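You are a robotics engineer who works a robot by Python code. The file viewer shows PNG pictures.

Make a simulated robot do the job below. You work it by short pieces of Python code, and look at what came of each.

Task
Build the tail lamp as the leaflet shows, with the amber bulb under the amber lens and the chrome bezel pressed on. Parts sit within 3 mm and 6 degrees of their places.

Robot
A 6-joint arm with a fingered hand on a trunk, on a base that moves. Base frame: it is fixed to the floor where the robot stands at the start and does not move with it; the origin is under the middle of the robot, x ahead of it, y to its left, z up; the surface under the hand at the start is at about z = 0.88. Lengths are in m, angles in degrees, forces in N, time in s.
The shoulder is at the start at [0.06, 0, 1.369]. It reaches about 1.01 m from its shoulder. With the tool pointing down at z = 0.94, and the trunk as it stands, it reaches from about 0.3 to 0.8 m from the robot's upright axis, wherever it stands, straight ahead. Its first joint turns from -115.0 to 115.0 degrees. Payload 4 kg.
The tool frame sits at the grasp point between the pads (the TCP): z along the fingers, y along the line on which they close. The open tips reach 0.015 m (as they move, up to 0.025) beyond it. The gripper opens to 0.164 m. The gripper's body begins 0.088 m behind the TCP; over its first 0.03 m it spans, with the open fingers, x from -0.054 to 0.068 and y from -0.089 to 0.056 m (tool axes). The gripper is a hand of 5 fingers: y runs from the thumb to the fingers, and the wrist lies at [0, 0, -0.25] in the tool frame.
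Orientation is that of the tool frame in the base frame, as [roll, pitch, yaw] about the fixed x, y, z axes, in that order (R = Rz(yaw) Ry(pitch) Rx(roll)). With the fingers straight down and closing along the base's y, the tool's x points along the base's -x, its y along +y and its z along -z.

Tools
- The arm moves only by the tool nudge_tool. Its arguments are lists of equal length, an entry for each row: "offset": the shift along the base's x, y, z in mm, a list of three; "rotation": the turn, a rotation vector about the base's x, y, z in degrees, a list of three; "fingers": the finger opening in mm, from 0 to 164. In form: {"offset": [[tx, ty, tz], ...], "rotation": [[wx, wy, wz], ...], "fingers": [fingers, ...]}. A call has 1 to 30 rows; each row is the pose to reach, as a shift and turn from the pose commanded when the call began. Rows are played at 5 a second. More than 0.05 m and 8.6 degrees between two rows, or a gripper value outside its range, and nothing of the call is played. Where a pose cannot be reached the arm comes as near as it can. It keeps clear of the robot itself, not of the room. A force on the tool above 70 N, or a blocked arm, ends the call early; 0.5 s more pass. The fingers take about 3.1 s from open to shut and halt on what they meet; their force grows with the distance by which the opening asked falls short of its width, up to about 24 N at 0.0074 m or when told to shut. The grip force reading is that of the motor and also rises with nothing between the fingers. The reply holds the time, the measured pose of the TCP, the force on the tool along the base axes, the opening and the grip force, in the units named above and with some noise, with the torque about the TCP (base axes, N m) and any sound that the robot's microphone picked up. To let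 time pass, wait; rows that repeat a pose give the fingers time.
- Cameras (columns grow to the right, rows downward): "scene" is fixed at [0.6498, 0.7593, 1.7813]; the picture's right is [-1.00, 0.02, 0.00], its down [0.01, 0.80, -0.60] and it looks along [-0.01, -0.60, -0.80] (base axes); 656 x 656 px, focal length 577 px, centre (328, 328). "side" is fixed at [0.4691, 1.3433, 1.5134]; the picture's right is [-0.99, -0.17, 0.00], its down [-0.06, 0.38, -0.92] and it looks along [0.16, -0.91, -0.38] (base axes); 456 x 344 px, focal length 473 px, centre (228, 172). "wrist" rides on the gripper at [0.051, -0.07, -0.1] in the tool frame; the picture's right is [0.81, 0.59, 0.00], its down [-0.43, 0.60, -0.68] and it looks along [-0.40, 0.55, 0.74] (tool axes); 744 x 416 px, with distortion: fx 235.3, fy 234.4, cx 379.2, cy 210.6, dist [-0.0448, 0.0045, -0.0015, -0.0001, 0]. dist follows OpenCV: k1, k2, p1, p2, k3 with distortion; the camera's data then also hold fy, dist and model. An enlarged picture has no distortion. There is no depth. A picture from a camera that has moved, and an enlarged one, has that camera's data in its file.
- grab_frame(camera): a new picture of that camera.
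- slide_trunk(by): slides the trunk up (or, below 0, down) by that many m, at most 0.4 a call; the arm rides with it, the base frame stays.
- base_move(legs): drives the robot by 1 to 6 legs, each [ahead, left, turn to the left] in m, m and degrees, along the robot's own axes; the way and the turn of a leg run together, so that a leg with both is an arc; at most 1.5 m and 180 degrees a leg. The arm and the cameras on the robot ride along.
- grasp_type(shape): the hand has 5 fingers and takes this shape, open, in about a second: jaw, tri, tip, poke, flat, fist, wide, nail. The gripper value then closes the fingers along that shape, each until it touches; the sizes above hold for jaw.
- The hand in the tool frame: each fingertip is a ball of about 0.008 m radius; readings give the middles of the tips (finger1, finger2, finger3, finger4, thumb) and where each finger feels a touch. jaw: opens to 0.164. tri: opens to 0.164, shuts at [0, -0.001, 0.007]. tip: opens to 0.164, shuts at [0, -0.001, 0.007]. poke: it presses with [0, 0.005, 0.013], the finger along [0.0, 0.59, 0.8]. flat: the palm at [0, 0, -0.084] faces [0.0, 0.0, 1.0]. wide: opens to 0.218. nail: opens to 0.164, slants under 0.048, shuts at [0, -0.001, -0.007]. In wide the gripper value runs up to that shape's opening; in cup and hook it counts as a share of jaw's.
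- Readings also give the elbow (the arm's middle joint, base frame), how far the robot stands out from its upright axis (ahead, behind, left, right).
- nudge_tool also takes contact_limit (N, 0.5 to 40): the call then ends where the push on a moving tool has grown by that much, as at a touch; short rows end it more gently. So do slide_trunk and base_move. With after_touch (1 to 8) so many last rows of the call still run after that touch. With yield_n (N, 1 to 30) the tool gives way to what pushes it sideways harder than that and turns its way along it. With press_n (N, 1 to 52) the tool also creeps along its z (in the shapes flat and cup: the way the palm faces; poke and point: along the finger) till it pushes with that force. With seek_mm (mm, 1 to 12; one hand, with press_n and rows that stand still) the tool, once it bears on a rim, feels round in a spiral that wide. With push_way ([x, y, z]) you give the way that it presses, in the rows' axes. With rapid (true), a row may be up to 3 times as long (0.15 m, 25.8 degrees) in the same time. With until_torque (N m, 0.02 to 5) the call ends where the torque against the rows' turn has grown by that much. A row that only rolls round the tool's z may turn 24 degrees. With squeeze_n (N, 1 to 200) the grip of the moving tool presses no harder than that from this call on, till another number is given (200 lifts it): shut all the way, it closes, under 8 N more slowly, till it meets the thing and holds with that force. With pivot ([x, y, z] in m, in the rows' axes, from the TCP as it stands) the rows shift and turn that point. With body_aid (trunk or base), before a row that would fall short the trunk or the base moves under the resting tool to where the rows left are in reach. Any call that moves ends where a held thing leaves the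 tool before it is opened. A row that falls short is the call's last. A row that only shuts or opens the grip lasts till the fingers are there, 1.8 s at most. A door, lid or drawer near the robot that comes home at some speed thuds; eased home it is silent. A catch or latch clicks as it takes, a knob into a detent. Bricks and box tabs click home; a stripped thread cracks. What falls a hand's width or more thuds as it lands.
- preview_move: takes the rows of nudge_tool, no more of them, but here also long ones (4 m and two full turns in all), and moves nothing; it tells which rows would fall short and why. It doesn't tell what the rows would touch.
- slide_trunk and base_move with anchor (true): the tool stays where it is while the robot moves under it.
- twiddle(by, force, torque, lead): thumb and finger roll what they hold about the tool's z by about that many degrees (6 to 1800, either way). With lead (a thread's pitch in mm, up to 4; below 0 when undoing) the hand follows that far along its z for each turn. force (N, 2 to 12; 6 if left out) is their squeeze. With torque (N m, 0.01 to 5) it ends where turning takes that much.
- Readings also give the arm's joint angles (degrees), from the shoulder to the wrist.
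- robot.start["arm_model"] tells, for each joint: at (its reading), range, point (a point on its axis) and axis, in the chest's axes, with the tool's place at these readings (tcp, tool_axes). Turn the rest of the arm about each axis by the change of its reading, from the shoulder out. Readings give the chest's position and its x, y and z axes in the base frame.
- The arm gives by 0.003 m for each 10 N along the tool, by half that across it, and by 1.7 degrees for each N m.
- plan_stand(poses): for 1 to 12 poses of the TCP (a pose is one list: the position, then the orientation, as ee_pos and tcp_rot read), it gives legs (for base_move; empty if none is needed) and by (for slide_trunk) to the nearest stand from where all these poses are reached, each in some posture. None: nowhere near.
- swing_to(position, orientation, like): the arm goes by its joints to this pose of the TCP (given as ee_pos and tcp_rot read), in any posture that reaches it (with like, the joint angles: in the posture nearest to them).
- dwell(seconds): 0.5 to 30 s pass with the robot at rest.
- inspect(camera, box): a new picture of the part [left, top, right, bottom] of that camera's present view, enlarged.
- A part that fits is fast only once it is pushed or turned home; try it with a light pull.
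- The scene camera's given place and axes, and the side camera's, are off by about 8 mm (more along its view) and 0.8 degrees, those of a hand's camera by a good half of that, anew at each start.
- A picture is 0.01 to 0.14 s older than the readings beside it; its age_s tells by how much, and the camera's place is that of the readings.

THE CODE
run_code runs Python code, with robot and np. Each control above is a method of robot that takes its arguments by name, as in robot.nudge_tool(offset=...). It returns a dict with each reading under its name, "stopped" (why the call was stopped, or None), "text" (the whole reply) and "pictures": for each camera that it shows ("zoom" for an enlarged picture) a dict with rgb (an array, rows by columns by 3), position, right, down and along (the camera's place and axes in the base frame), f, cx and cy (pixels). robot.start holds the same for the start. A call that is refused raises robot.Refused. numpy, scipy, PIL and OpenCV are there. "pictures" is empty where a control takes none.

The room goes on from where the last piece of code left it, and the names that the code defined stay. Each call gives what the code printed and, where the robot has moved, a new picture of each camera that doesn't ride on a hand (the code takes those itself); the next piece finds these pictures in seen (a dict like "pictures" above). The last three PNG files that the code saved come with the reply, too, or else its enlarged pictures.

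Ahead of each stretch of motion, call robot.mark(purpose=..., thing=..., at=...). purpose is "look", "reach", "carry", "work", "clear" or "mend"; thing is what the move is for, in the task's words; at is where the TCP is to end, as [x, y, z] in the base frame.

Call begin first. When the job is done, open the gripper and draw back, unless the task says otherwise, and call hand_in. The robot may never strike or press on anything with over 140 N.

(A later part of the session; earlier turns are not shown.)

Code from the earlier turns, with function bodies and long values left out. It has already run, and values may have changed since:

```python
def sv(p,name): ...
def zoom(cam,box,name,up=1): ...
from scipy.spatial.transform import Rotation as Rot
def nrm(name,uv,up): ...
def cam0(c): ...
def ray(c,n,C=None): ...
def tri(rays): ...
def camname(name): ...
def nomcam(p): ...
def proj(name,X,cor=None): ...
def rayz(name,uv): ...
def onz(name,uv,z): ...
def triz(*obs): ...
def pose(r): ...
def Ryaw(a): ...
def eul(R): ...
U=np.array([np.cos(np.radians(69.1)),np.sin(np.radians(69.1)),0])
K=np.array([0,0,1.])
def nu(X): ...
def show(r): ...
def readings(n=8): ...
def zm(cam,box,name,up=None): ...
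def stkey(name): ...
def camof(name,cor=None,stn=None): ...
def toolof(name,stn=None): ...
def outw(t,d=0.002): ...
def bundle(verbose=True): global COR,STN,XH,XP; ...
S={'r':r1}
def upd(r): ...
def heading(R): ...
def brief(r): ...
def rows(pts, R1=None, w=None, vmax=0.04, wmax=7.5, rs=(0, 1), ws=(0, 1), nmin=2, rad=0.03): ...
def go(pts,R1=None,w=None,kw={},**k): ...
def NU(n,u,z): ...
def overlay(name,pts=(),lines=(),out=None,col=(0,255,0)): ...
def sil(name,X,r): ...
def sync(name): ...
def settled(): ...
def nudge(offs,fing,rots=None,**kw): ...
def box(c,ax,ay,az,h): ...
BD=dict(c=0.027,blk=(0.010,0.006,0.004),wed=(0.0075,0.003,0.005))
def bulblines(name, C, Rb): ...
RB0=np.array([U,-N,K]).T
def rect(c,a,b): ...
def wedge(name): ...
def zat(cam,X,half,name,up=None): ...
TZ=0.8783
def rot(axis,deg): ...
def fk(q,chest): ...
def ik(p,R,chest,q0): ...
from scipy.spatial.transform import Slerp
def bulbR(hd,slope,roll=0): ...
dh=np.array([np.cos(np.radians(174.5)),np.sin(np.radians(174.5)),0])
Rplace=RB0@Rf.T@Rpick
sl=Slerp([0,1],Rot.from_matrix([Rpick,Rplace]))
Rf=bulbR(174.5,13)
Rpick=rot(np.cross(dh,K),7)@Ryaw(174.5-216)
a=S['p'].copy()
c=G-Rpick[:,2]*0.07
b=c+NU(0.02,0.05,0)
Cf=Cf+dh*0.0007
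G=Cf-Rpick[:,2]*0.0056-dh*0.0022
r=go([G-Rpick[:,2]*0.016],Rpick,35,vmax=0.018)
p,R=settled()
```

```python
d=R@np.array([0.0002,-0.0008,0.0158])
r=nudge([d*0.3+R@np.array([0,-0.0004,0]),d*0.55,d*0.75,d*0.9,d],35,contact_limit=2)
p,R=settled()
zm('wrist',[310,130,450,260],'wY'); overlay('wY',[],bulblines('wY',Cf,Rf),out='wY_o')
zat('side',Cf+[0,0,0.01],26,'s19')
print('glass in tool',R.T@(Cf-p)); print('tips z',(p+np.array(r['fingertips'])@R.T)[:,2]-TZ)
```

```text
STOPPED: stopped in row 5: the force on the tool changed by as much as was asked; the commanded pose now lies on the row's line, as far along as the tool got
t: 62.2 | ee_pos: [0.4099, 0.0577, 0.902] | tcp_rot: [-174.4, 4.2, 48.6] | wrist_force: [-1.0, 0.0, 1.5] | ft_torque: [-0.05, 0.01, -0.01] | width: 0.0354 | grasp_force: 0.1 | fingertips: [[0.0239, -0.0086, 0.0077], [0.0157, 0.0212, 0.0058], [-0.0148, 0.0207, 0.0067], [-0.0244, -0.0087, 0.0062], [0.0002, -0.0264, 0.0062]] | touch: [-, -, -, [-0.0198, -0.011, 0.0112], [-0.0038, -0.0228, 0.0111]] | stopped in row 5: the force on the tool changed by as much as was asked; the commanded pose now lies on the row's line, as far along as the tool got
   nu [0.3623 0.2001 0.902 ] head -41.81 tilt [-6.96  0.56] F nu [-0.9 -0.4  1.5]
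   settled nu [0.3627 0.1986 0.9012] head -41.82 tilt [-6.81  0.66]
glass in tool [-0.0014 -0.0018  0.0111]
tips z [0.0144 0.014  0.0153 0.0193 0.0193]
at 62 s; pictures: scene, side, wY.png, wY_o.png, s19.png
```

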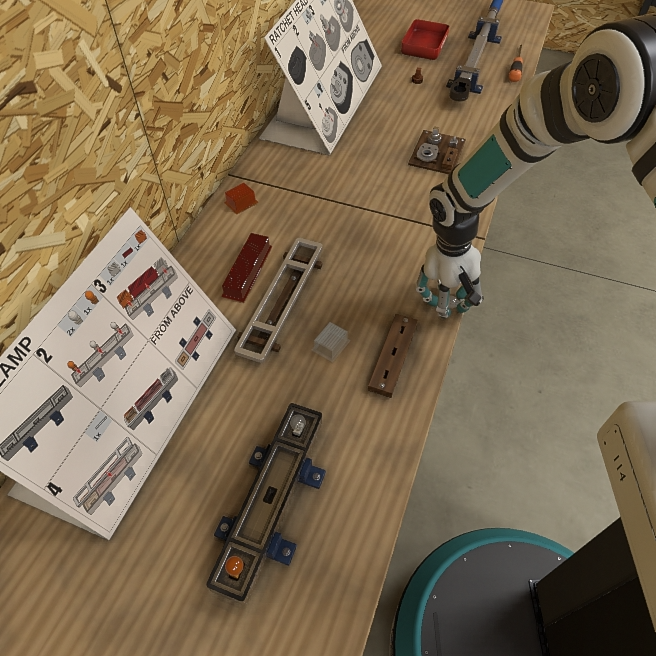

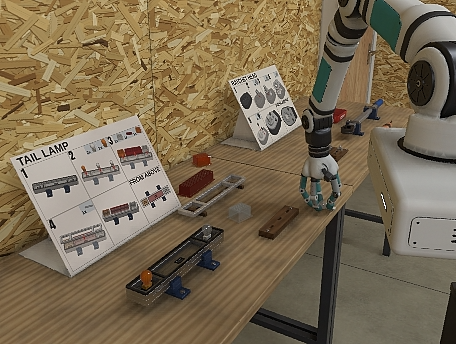

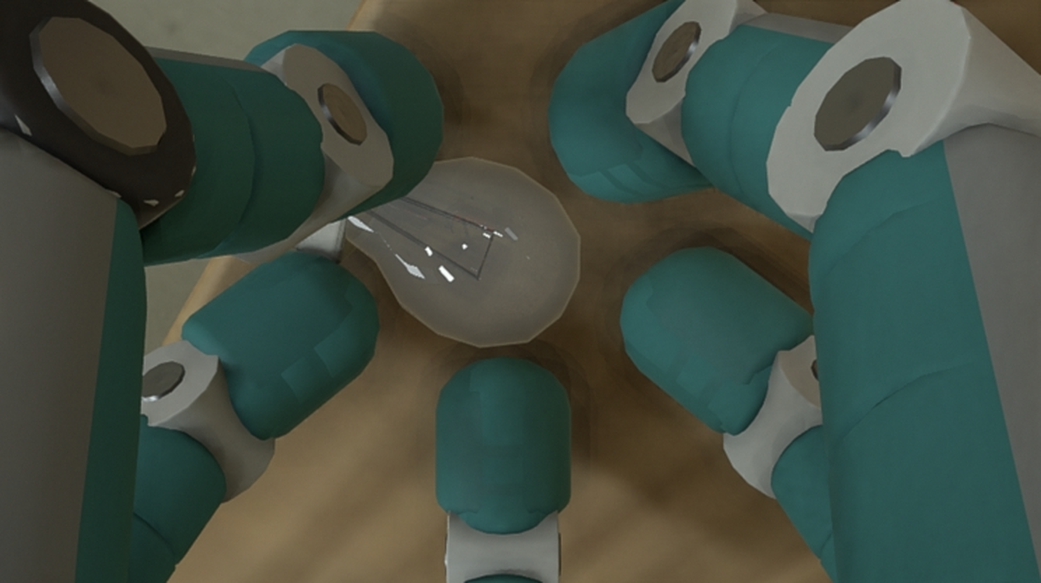

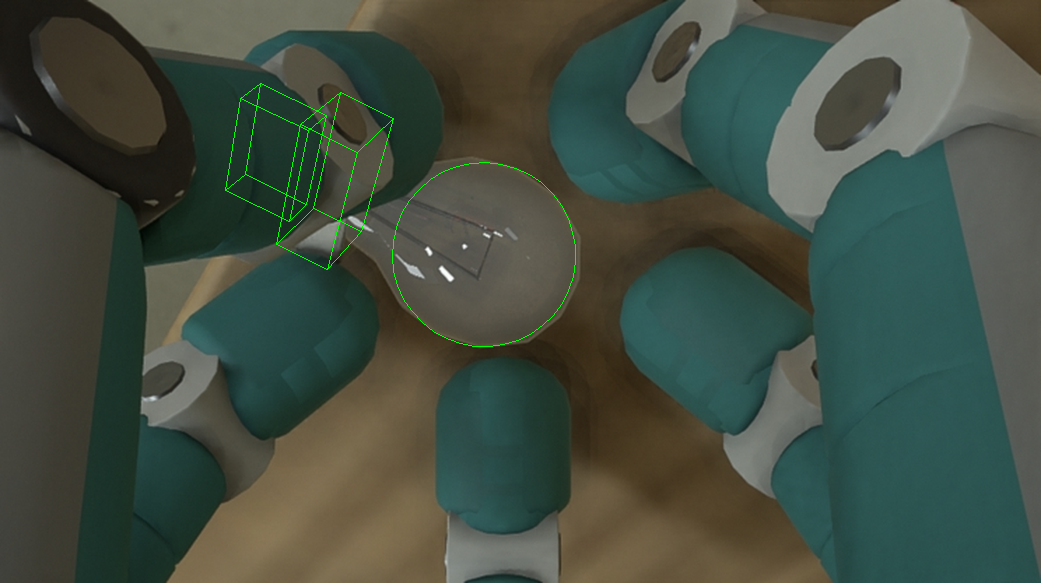

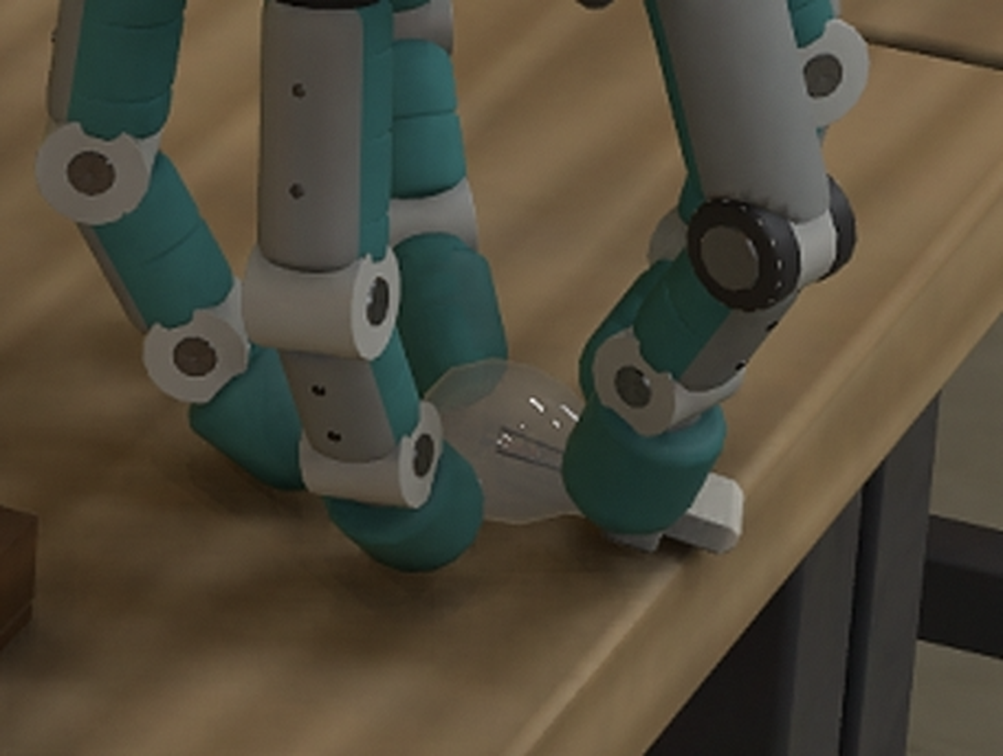

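```python
gd=np.array([-0.588,-0.809,0]); ez=np.array([0,0,1.])
sh=-gd*0.0060
offs=[R@(sh*0.3-ez*0.0015),R@(sh*0.9-ez*0.0012),R@(sh+ez*0.0005),R@(sh+ez*0.0025),R@(sh+ez*0.004),R@(sh+ez*0.0052)]
r=nudge(offs,35,contact_limit=3)
p,R=settled()
zm('wrist',[310,130,450,260],'wZ'); overlay('wZ',[],bulblines('wZ',Cf,Rf),out='wZ_o')
zat('side',Cf+[0,0,0.01],26,'s20')
print('glass in tool',R.T@(Cf-p)); print('tips z',(p+np.array(r['fingertips'])@R.T)[:,2]-TZ)
```

```text
STOPPED: stopped in row 6: the force on the tool changed by as much as was asked; the commanded pose now lies on the row's line, as far along as the tool got
t: 63.9 | ee_pos: [0.4161, 0.0555, 0.898] | tcp_rot: [-174.4, 4.2, 48.6] | wrist_force: [0.5, 0.6, 0.8] | ft_torque: [0.02, 0.02, -0.01] | width: 0.0351 | grasp_force: 0.0 | fingertips: [[0.0239, -0.0086, 0.0077], [0.0157, 0.0212, 0.0058], [-0.0148, 0.0207, 0.0067], [-0.0253, -0.007, 0.0067], [0.0002, -0.0264, 0.0062]] | touch: [-, -, -, [-0.0206, -0.0121, 0.0079], [-0.0046, -0.0228, 0.0077]] | stopped in row 6: the force on the tool changed by as much as was asked; the commanded pose now lies on the row's line, as far along as the tool got
   nu [0.3689 0.2003 0.898 ] head -41.81 tilt [-6.96  0.56] F nu [0.3 0.7 0.8]
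   settled nu [0.3682 0.2001 0.8983] head -41.89 tilt [-6.74  0.64]
glass in tool [-0.0049 -0.0067  0.0088]
tips z [0.0115 0.0111 0.0124 0.0158 0.0163]
at 64 s; pictures: scene, side, wZ.png, wZ_o.png, s20.png
```

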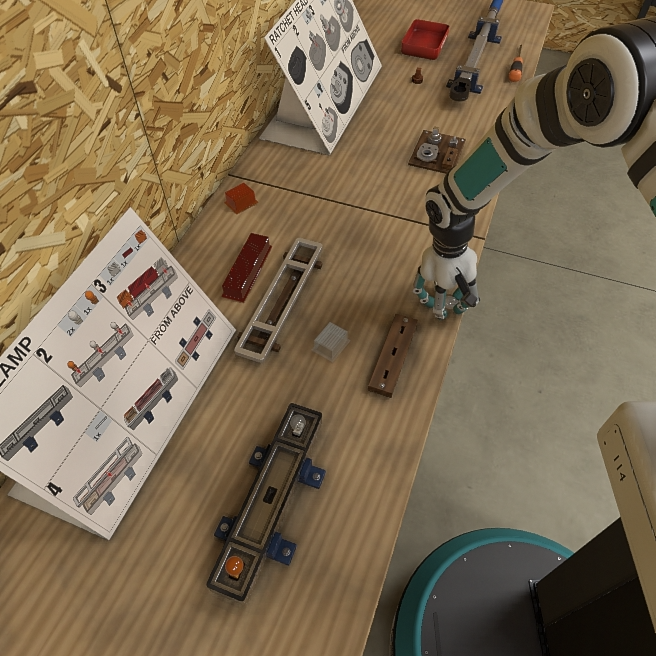

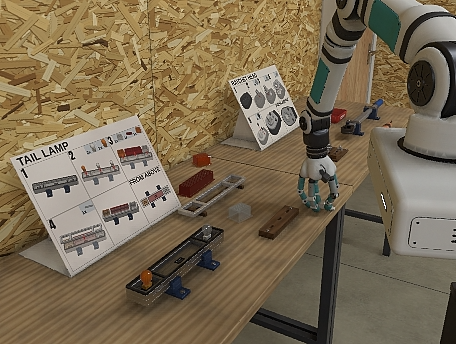

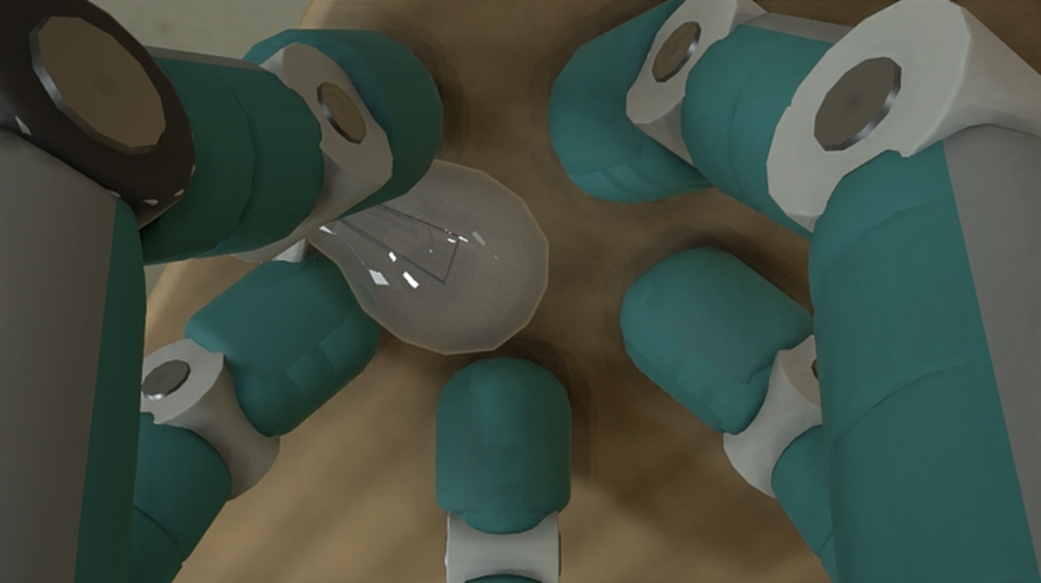

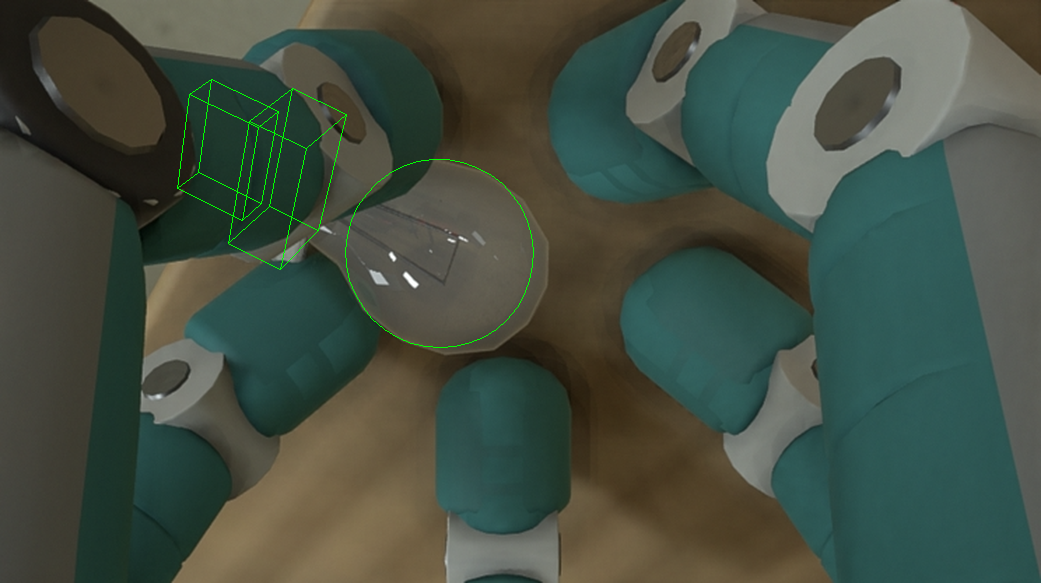

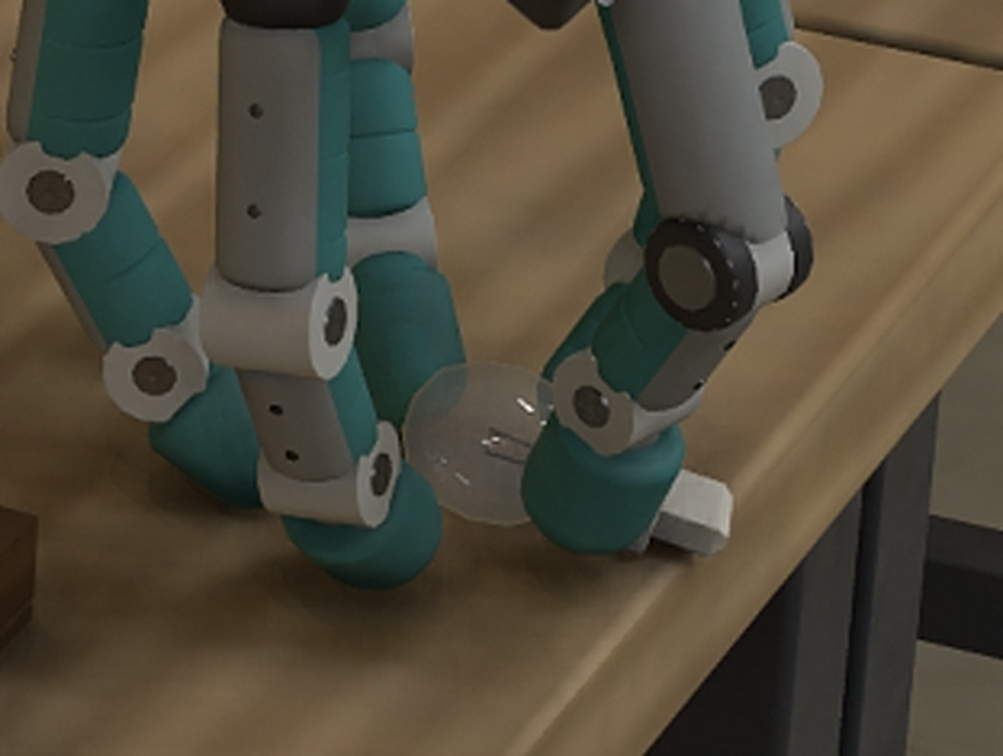

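```python
Cf=onz('wZ',(452,257),TZ+0.0122); print('glass in tool',R.T@(Cf-p))
sh=gd*0.0006
r=nudge([[0,0,0],R@(sh+ez*0.0015),R@(sh+ez*0.003)],41,contact_limit=3)
p,R=settled()
zm('wrist',[310,130,450,260],'wa')
print('glass in tool',R.T@(Cf-p)); print('tips z',(p+np.array(r['fingertips'])@R.T)[:,2]-TZ)
```

```text
glass in tool [-0.0038 -0.0056  0.0086]
STOPPED: stopped in row 3: the force on the tool changed by as much as was asked; the commanded pose now lies on the row's line, as far along as the tool got
t: 65.4 | ee_pos: [0.4156, 0.0552, 0.898] | tcp_rot: [-174.5, 4.2, 48.6] | wrist_force: [0.2, 0.2, 1.2] | ft_torque: [0.03, -0.06, 0.0] | width: 0.0407 | grasp_force: 0.0 | fingertips: [[0.0265, -0.0093, 0.0075], [0.0172, 0.0228, 0.0068], [-0.0164, 0.0231, 0.0072], [-0.0283, -0.009, 0.0063], [0.0002, -0.0275, 0.006]] | touch: [-, [0.0164, 0.0213, 0.0158], -, -, -] | stopped in row 3: the force on the tool changed by as much as was asked; the commanded pose now lies on the row's line, as far along as the tool got
   nu [0.3686 0.1998 0.898 ] head -41.80 tilt [-6.88  0.5 ] F nu [0.1 0.3 1.2]
   settled nu [0.3676 0.2002 0.8977] head -41.84 tilt [-6.71  0.59]
glass in tool [-0.0038 -0.0051  0.008 ]
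tips z [0.0109 0.0093 0.0112 0.0159 0.016 ]
at 65 s; pictures: scene, side, wa.png
```

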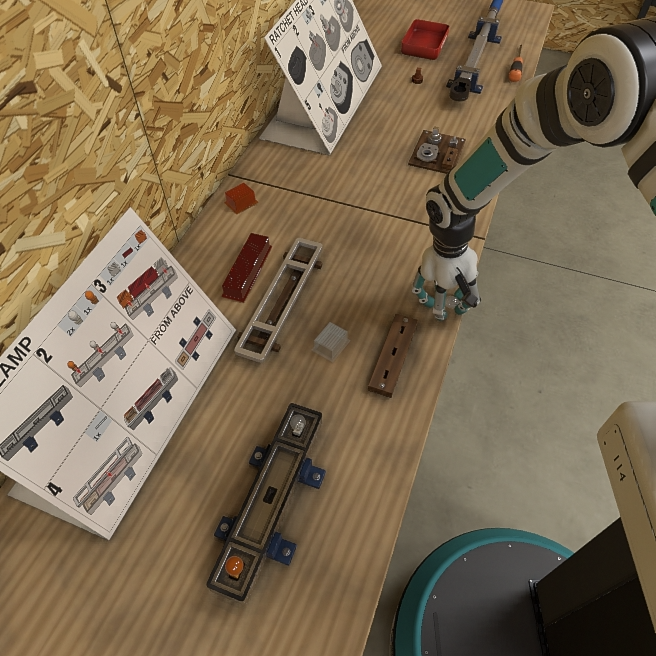

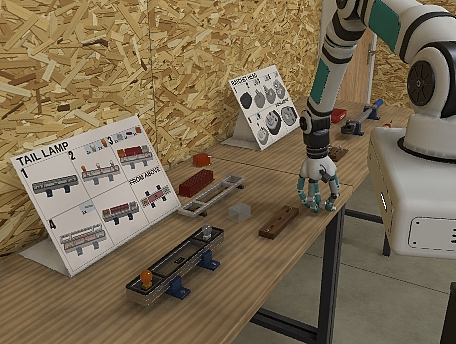

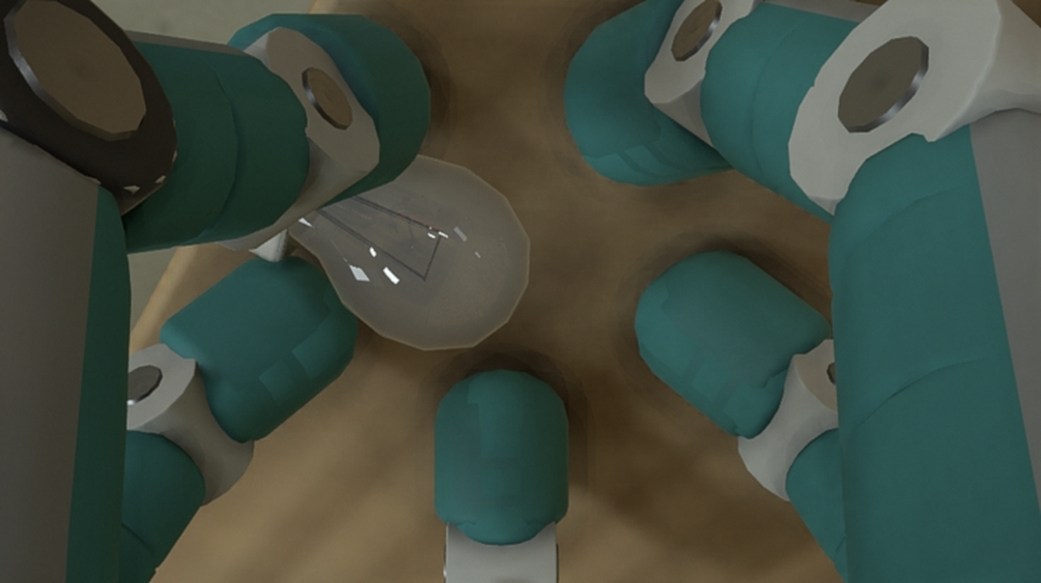

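```python
Cf=onz('wa',(433,254),TZ+0.0122); print('glass in tool',R.T@(Cf-p),nu(Cf))
R2=rot(np.cross(dh,K),-3.0)@R
p2=Cf-R2@(gd*0.0055+ez*0.0060)
d=p2-p; rv=Rot.from_matrix(R2@R.T).as_rotvec(degrees=True); print(nu(d),rv)
r=nudge([d*[0.4,0.4,0],d*[0.8,0.8,0.4],d],43,rots=[rv*0.5,rv,rv],contact_limit=3)
p,R=settled()
zm('wrist',[310,130,450,260],'wb'); zat('side',Cf+[0,0,0.01],26,'s21')
print('glass in tool',R.T@(Cf-p)); print('tips z',(p+np.array(r['fingertips'])@R.T)[:,2]-TZ)
overlay('wb',[],bulblines('wb',Cf,Rf),out='wb_o')
```

```text
glass in tool [-0.0054 -0.0077  0.0083] [0.3577 0.1976 0.8905]
[-0.0043 -0.001  -0.0015] [-0.2875 -2.9862 -0.    ]
t: 66.4 | ee_pos: [0.4106, 0.0563, 0.8968] | tcp_rot: [-177.1, 2.5, 48.5] | wrist_force: [0.3, -0.1, 2.1] | ft_torque: [0.02, -0.02, -0.03] | width: 0.0426 | grasp_force: 0.0 | fingertips: [[0.0274, -0.0086, 0.0072], [0.0178, 0.0237, 0.0056], [-0.0166, 0.0244, 0.0071], [-0.0283, -0.009, 0.0063], [-0.0002, -0.0291, 0.0067]] | touch: [-, [0.0183, 0.0227, 0.0156], -, -, -]
   nu [0.3635 0.1991 0.8968] head -41.63 tilt [-3.82  0.05] F nu [0.3 0.  2.1]
   settled nu [0.3636 0.1987 0.8968] head -41.62 tilt [-3.8   0.16]
glass in tool [-0.0028 -0.0049  0.0067]
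tips z [0.0106 0.0109 0.0108 0.0139 0.0133]
at 66 s; pictures: scene, side, wb.png, s21.png, wb_o.png
```

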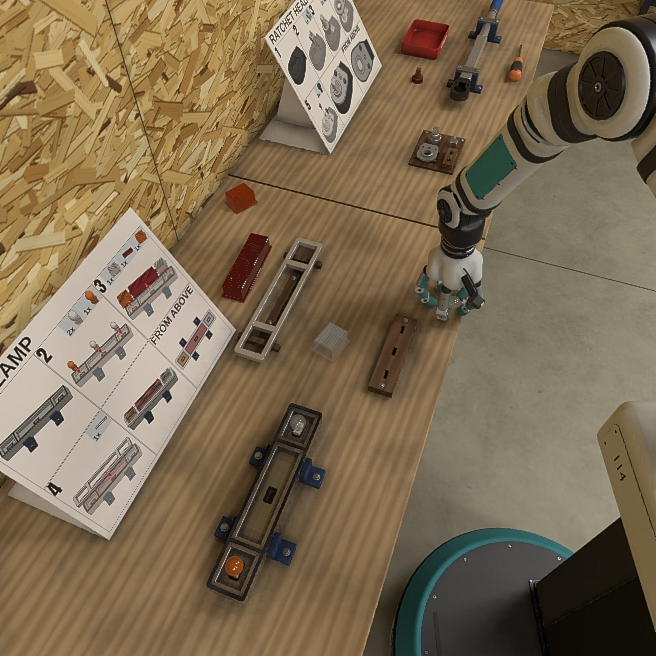

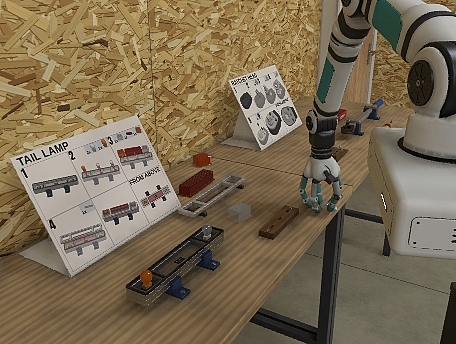

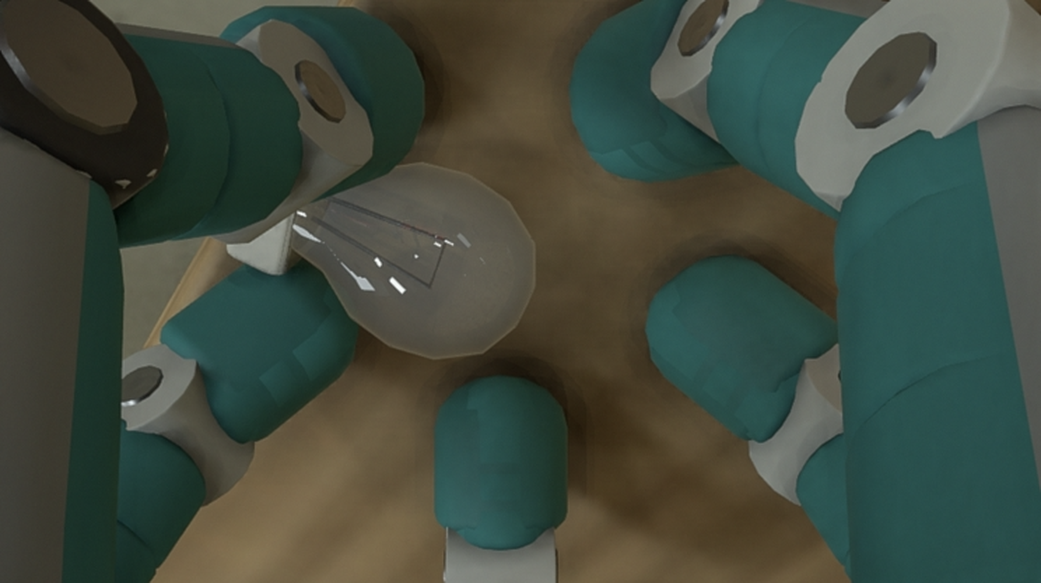

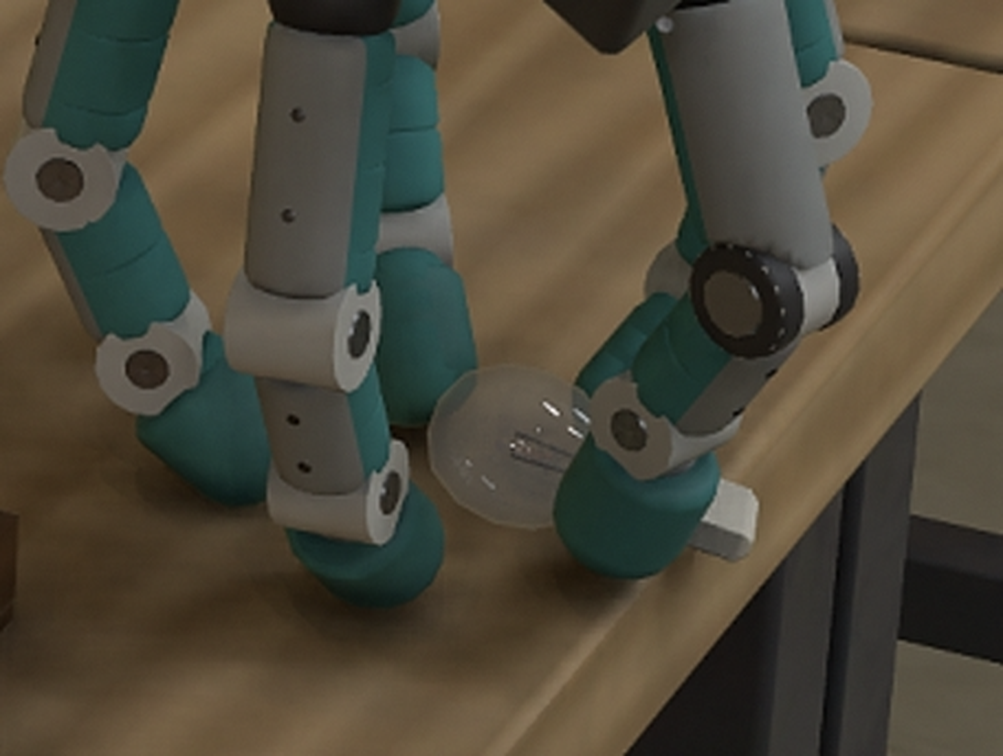

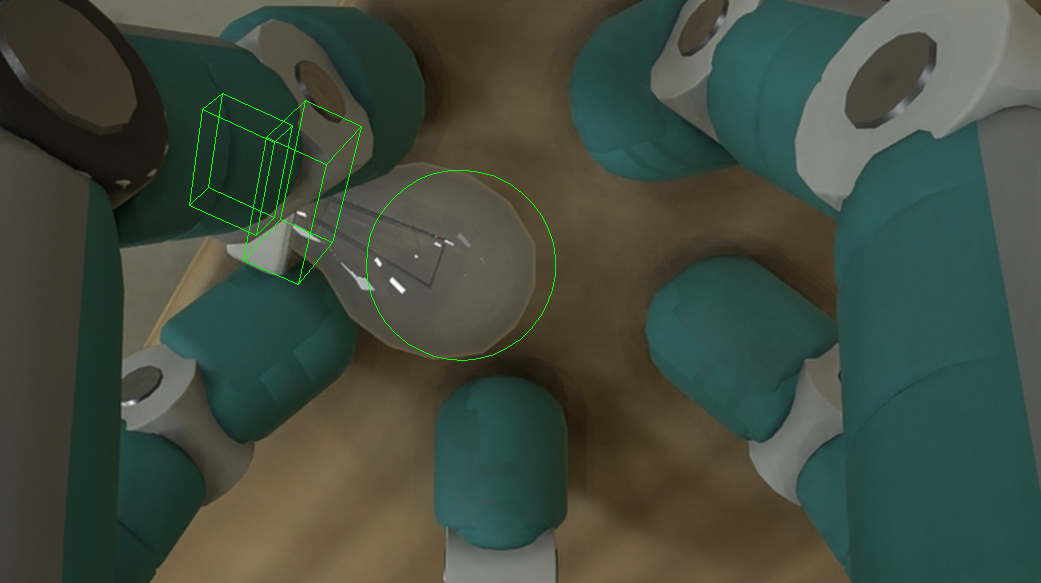

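```python
d=K*0.0005
r=nudge([d]*4,[0,0,0,0],squeeze_n=5)
p,R=settled()
zm('wrist',[310,130,450,260],'wc'); zat('side',Cf+[0,0,0.01],26,'s22')
print('tips z',(p+np.array(r['fingertips'])@R.T)[:,2]-TZ)
```

```text
t: 67.7 | ee_pos: [0.4107, 0.0568, 0.8969] | tcp_rot: [-177.1, 2.5, 48.5] | wrist_force: [0.4, 0.4, 2.9] | mean force: [0.18, 0.05, 1.54] | ft_torque: [0.03, -0.01, 0.0] | width: 0.0272 | grasp_force: 0.1 | fingertips: [[0.0125, -0.0047, 0.0081], [0.0094, 0.0117, 0.0071], [-0.0081, 0.0113, 0.0082], [-0.0267, -0.0088, 0.0068], [0.0002, -0.0265, 0.0061]] | touch: [[0.0106, -0.0008, 0.0137], -, [-0.0076, 0.0039, 0.0077], [-0.0205, -0.01, 0.0075], [-0.0029, -0.0205, 0.0065]]
   nu [0.3634 0.1996 0.8969] head -41.63 tilt [-3.82  0.05] F nu [0.2 0.5 2.9]
   settled nu [0.3635 0.1991 0.8969] head -41.60 tilt [-3.87  0.22]
tips z [0.0102 0.0105 0.0101 0.0134 0.0139]
at 68 s; pictures: scene, side, wc.png, s22.png
```

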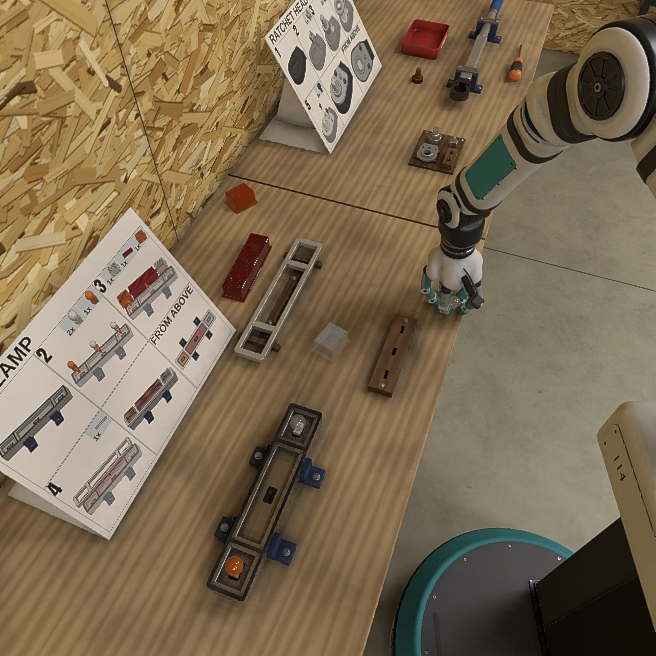

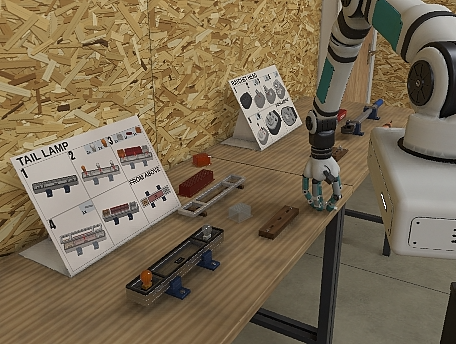

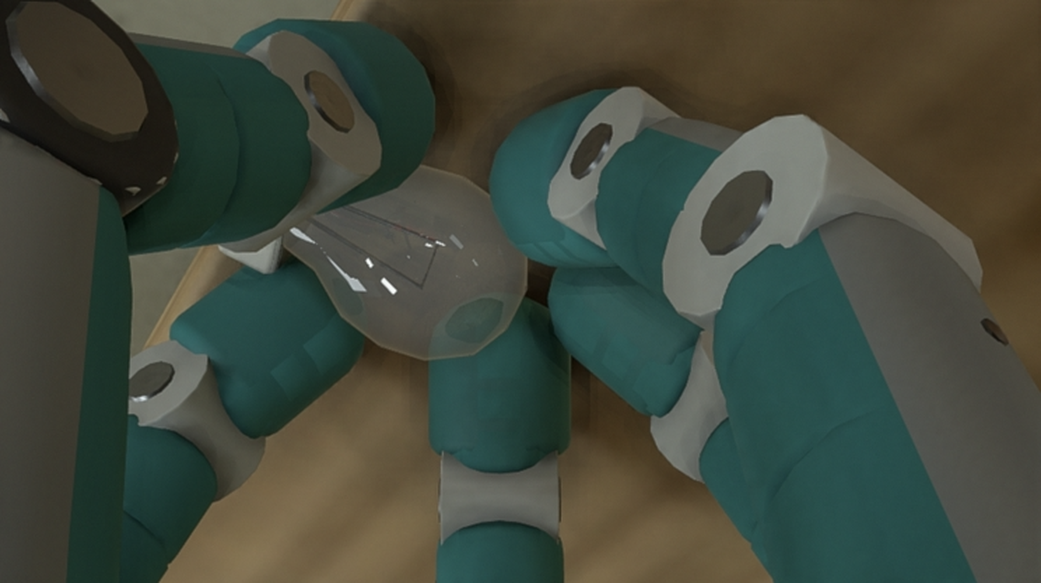

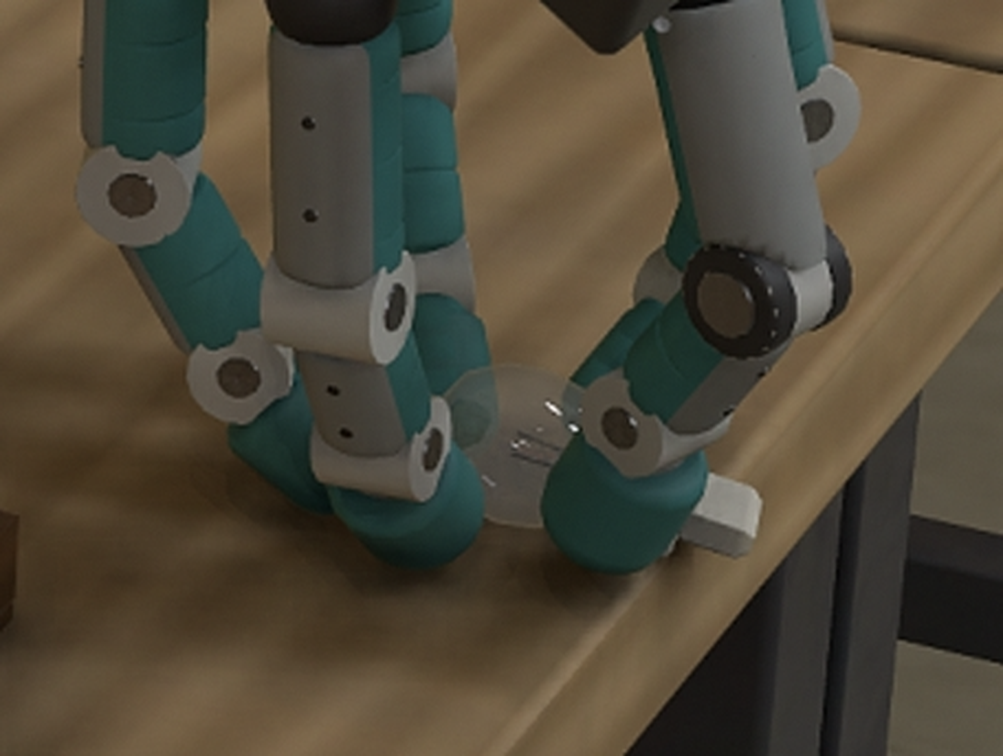

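```python
d=K*0.0008
r=nudge([d]*4,[0,0,0,0],squeeze_n=5)
p,R=settled()
zm('wrist',[310,130,450,260],'wd'); zat('side',Cf+[0,0,0.01],26,'s23')
print('tips z',(p+np.array(r['fingertips'])@R.T)[:,2]-TZ)
```

```text
t: 68.8 | ee_pos: [0.4111, 0.0567, 0.8987] | tcp_rot: [-176.8, 2.5, 48.3] | wrist_force: [1.2, 0.0, 1.1] | mean force: [0.02, 0.14, 1.25] | ft_torque: [-0.01, 0.02, -0.02] | width: 0.0257 | grasp_force: 4.9 | fingertips: [[0.0114, -0.0042, 0.0064], [0.0048, 0.0055, 0.0067], [-0.0066, 0.0102, 0.0057], [-0.0248, -0.0082, 0.0063], [0.0002, -0.026, 0.0057]] | touch: [-, -, -, [-0.0187, -0.0091, 0.0073], [-0.003, -0.0214, 0.0062]]
   nu [0.3638 0.1996 0.8987] head -41.84 tilt [-4.05  0.26] F nu [1.1 0.4 1.1]
   settled nu [0.3637 0.1985 0.8974] head -41.67 tilt [-3.86  0.19]
tips z [0.0125 0.012  0.0132 0.0143 0.0148]
at 69 s; pictures: scene, side, wd.png, s23.png
```

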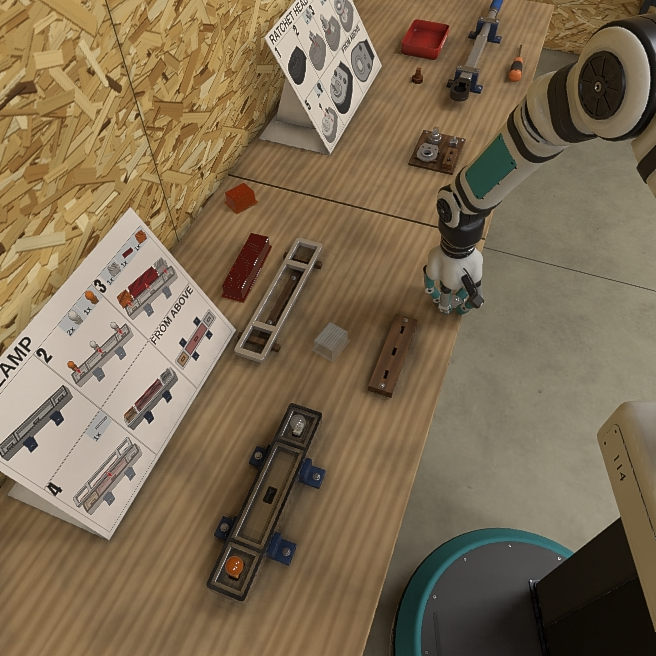

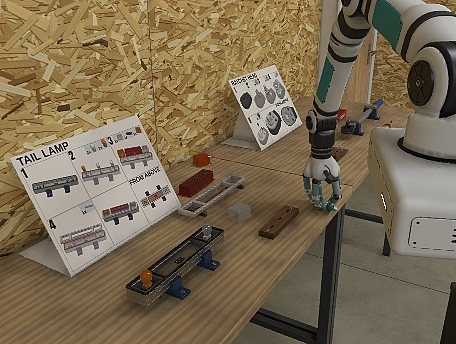

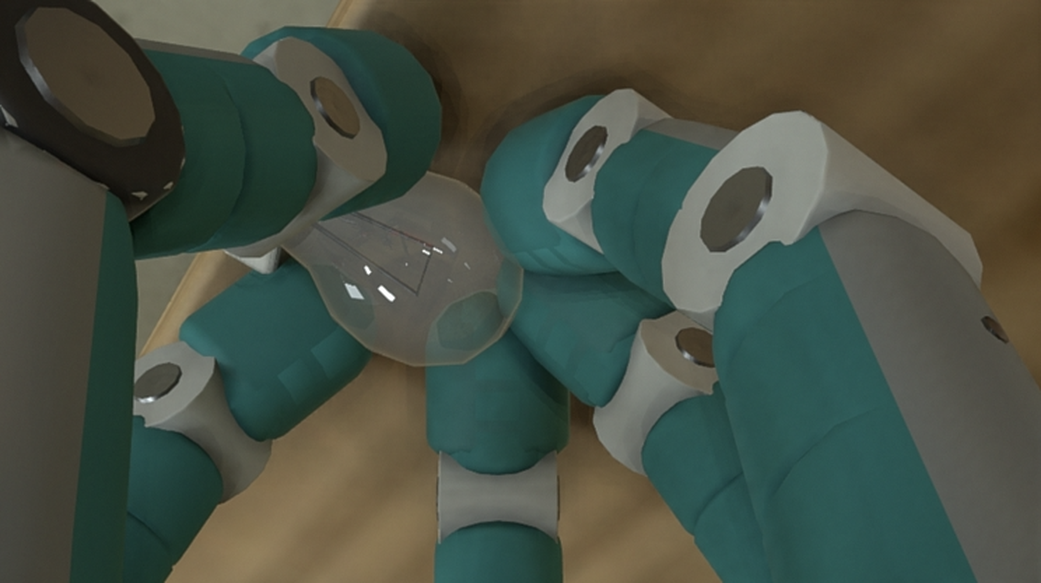

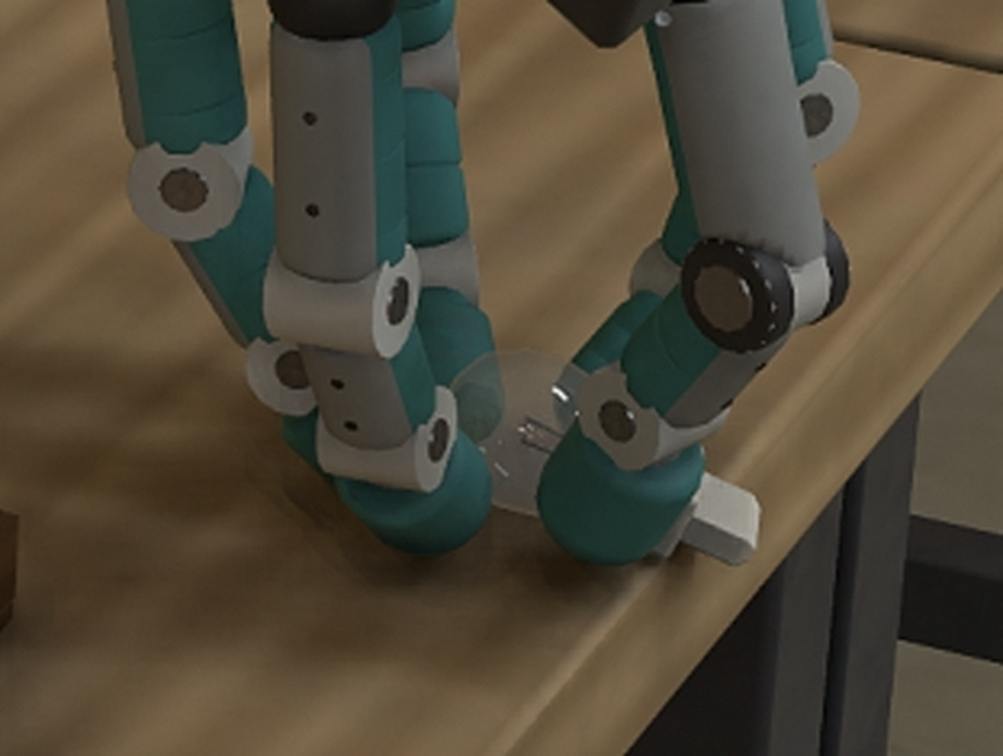

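```python
S['p'],S['R']=p,R
r=nudge([NU(0.002,0,0.003),NU(0.012,0,0.006),NU(0.030,0,0.009),NU(0.050,0,0.012),NU(0.062,0,0.014)],0)
p,R=settled()
zm('wrist',[310,130,450,260],'we'); zat('side',p+[0,0,0.0],26,'s24'); zat('scene',p,45,'c24')
```

```text
t: 70.2 | ee_pos: [0.4682, 0.0352, 0.9134] | tcp_rot: [-176.8, 2.5, 48.3] | wrist_force: [0.0, 0.2, -1.2] | ft_torque: [0.0, -0.04, 0.02] | width: 0.0257 | grasp_force: 5.1 | fingertips: [[0.0114, -0.0042, 0.0064], [0.0037, 0.0068, 0.0064], [-0.0066, 0.0102, 0.0057], [-0.0248, -0.0082, 0.0063], [0.0002, -0.026, 0.0057]] | touch: [-, -, -, [-0.0193, -0.009, 0.0062], [-0.0039, -0.0207, 0.0062]]
   nu [0.4248 0.1999 0.9134] head -41.84 tilt [-4.05  0.26] F nu [-0.1  0.2 -1.2]
   settled nu [0.4254 0.2005 0.9114] head -41.68 tilt [-3.91  0.34]
at 70 s; pictures: scene, side, we.png, s24.png, c24.png
```

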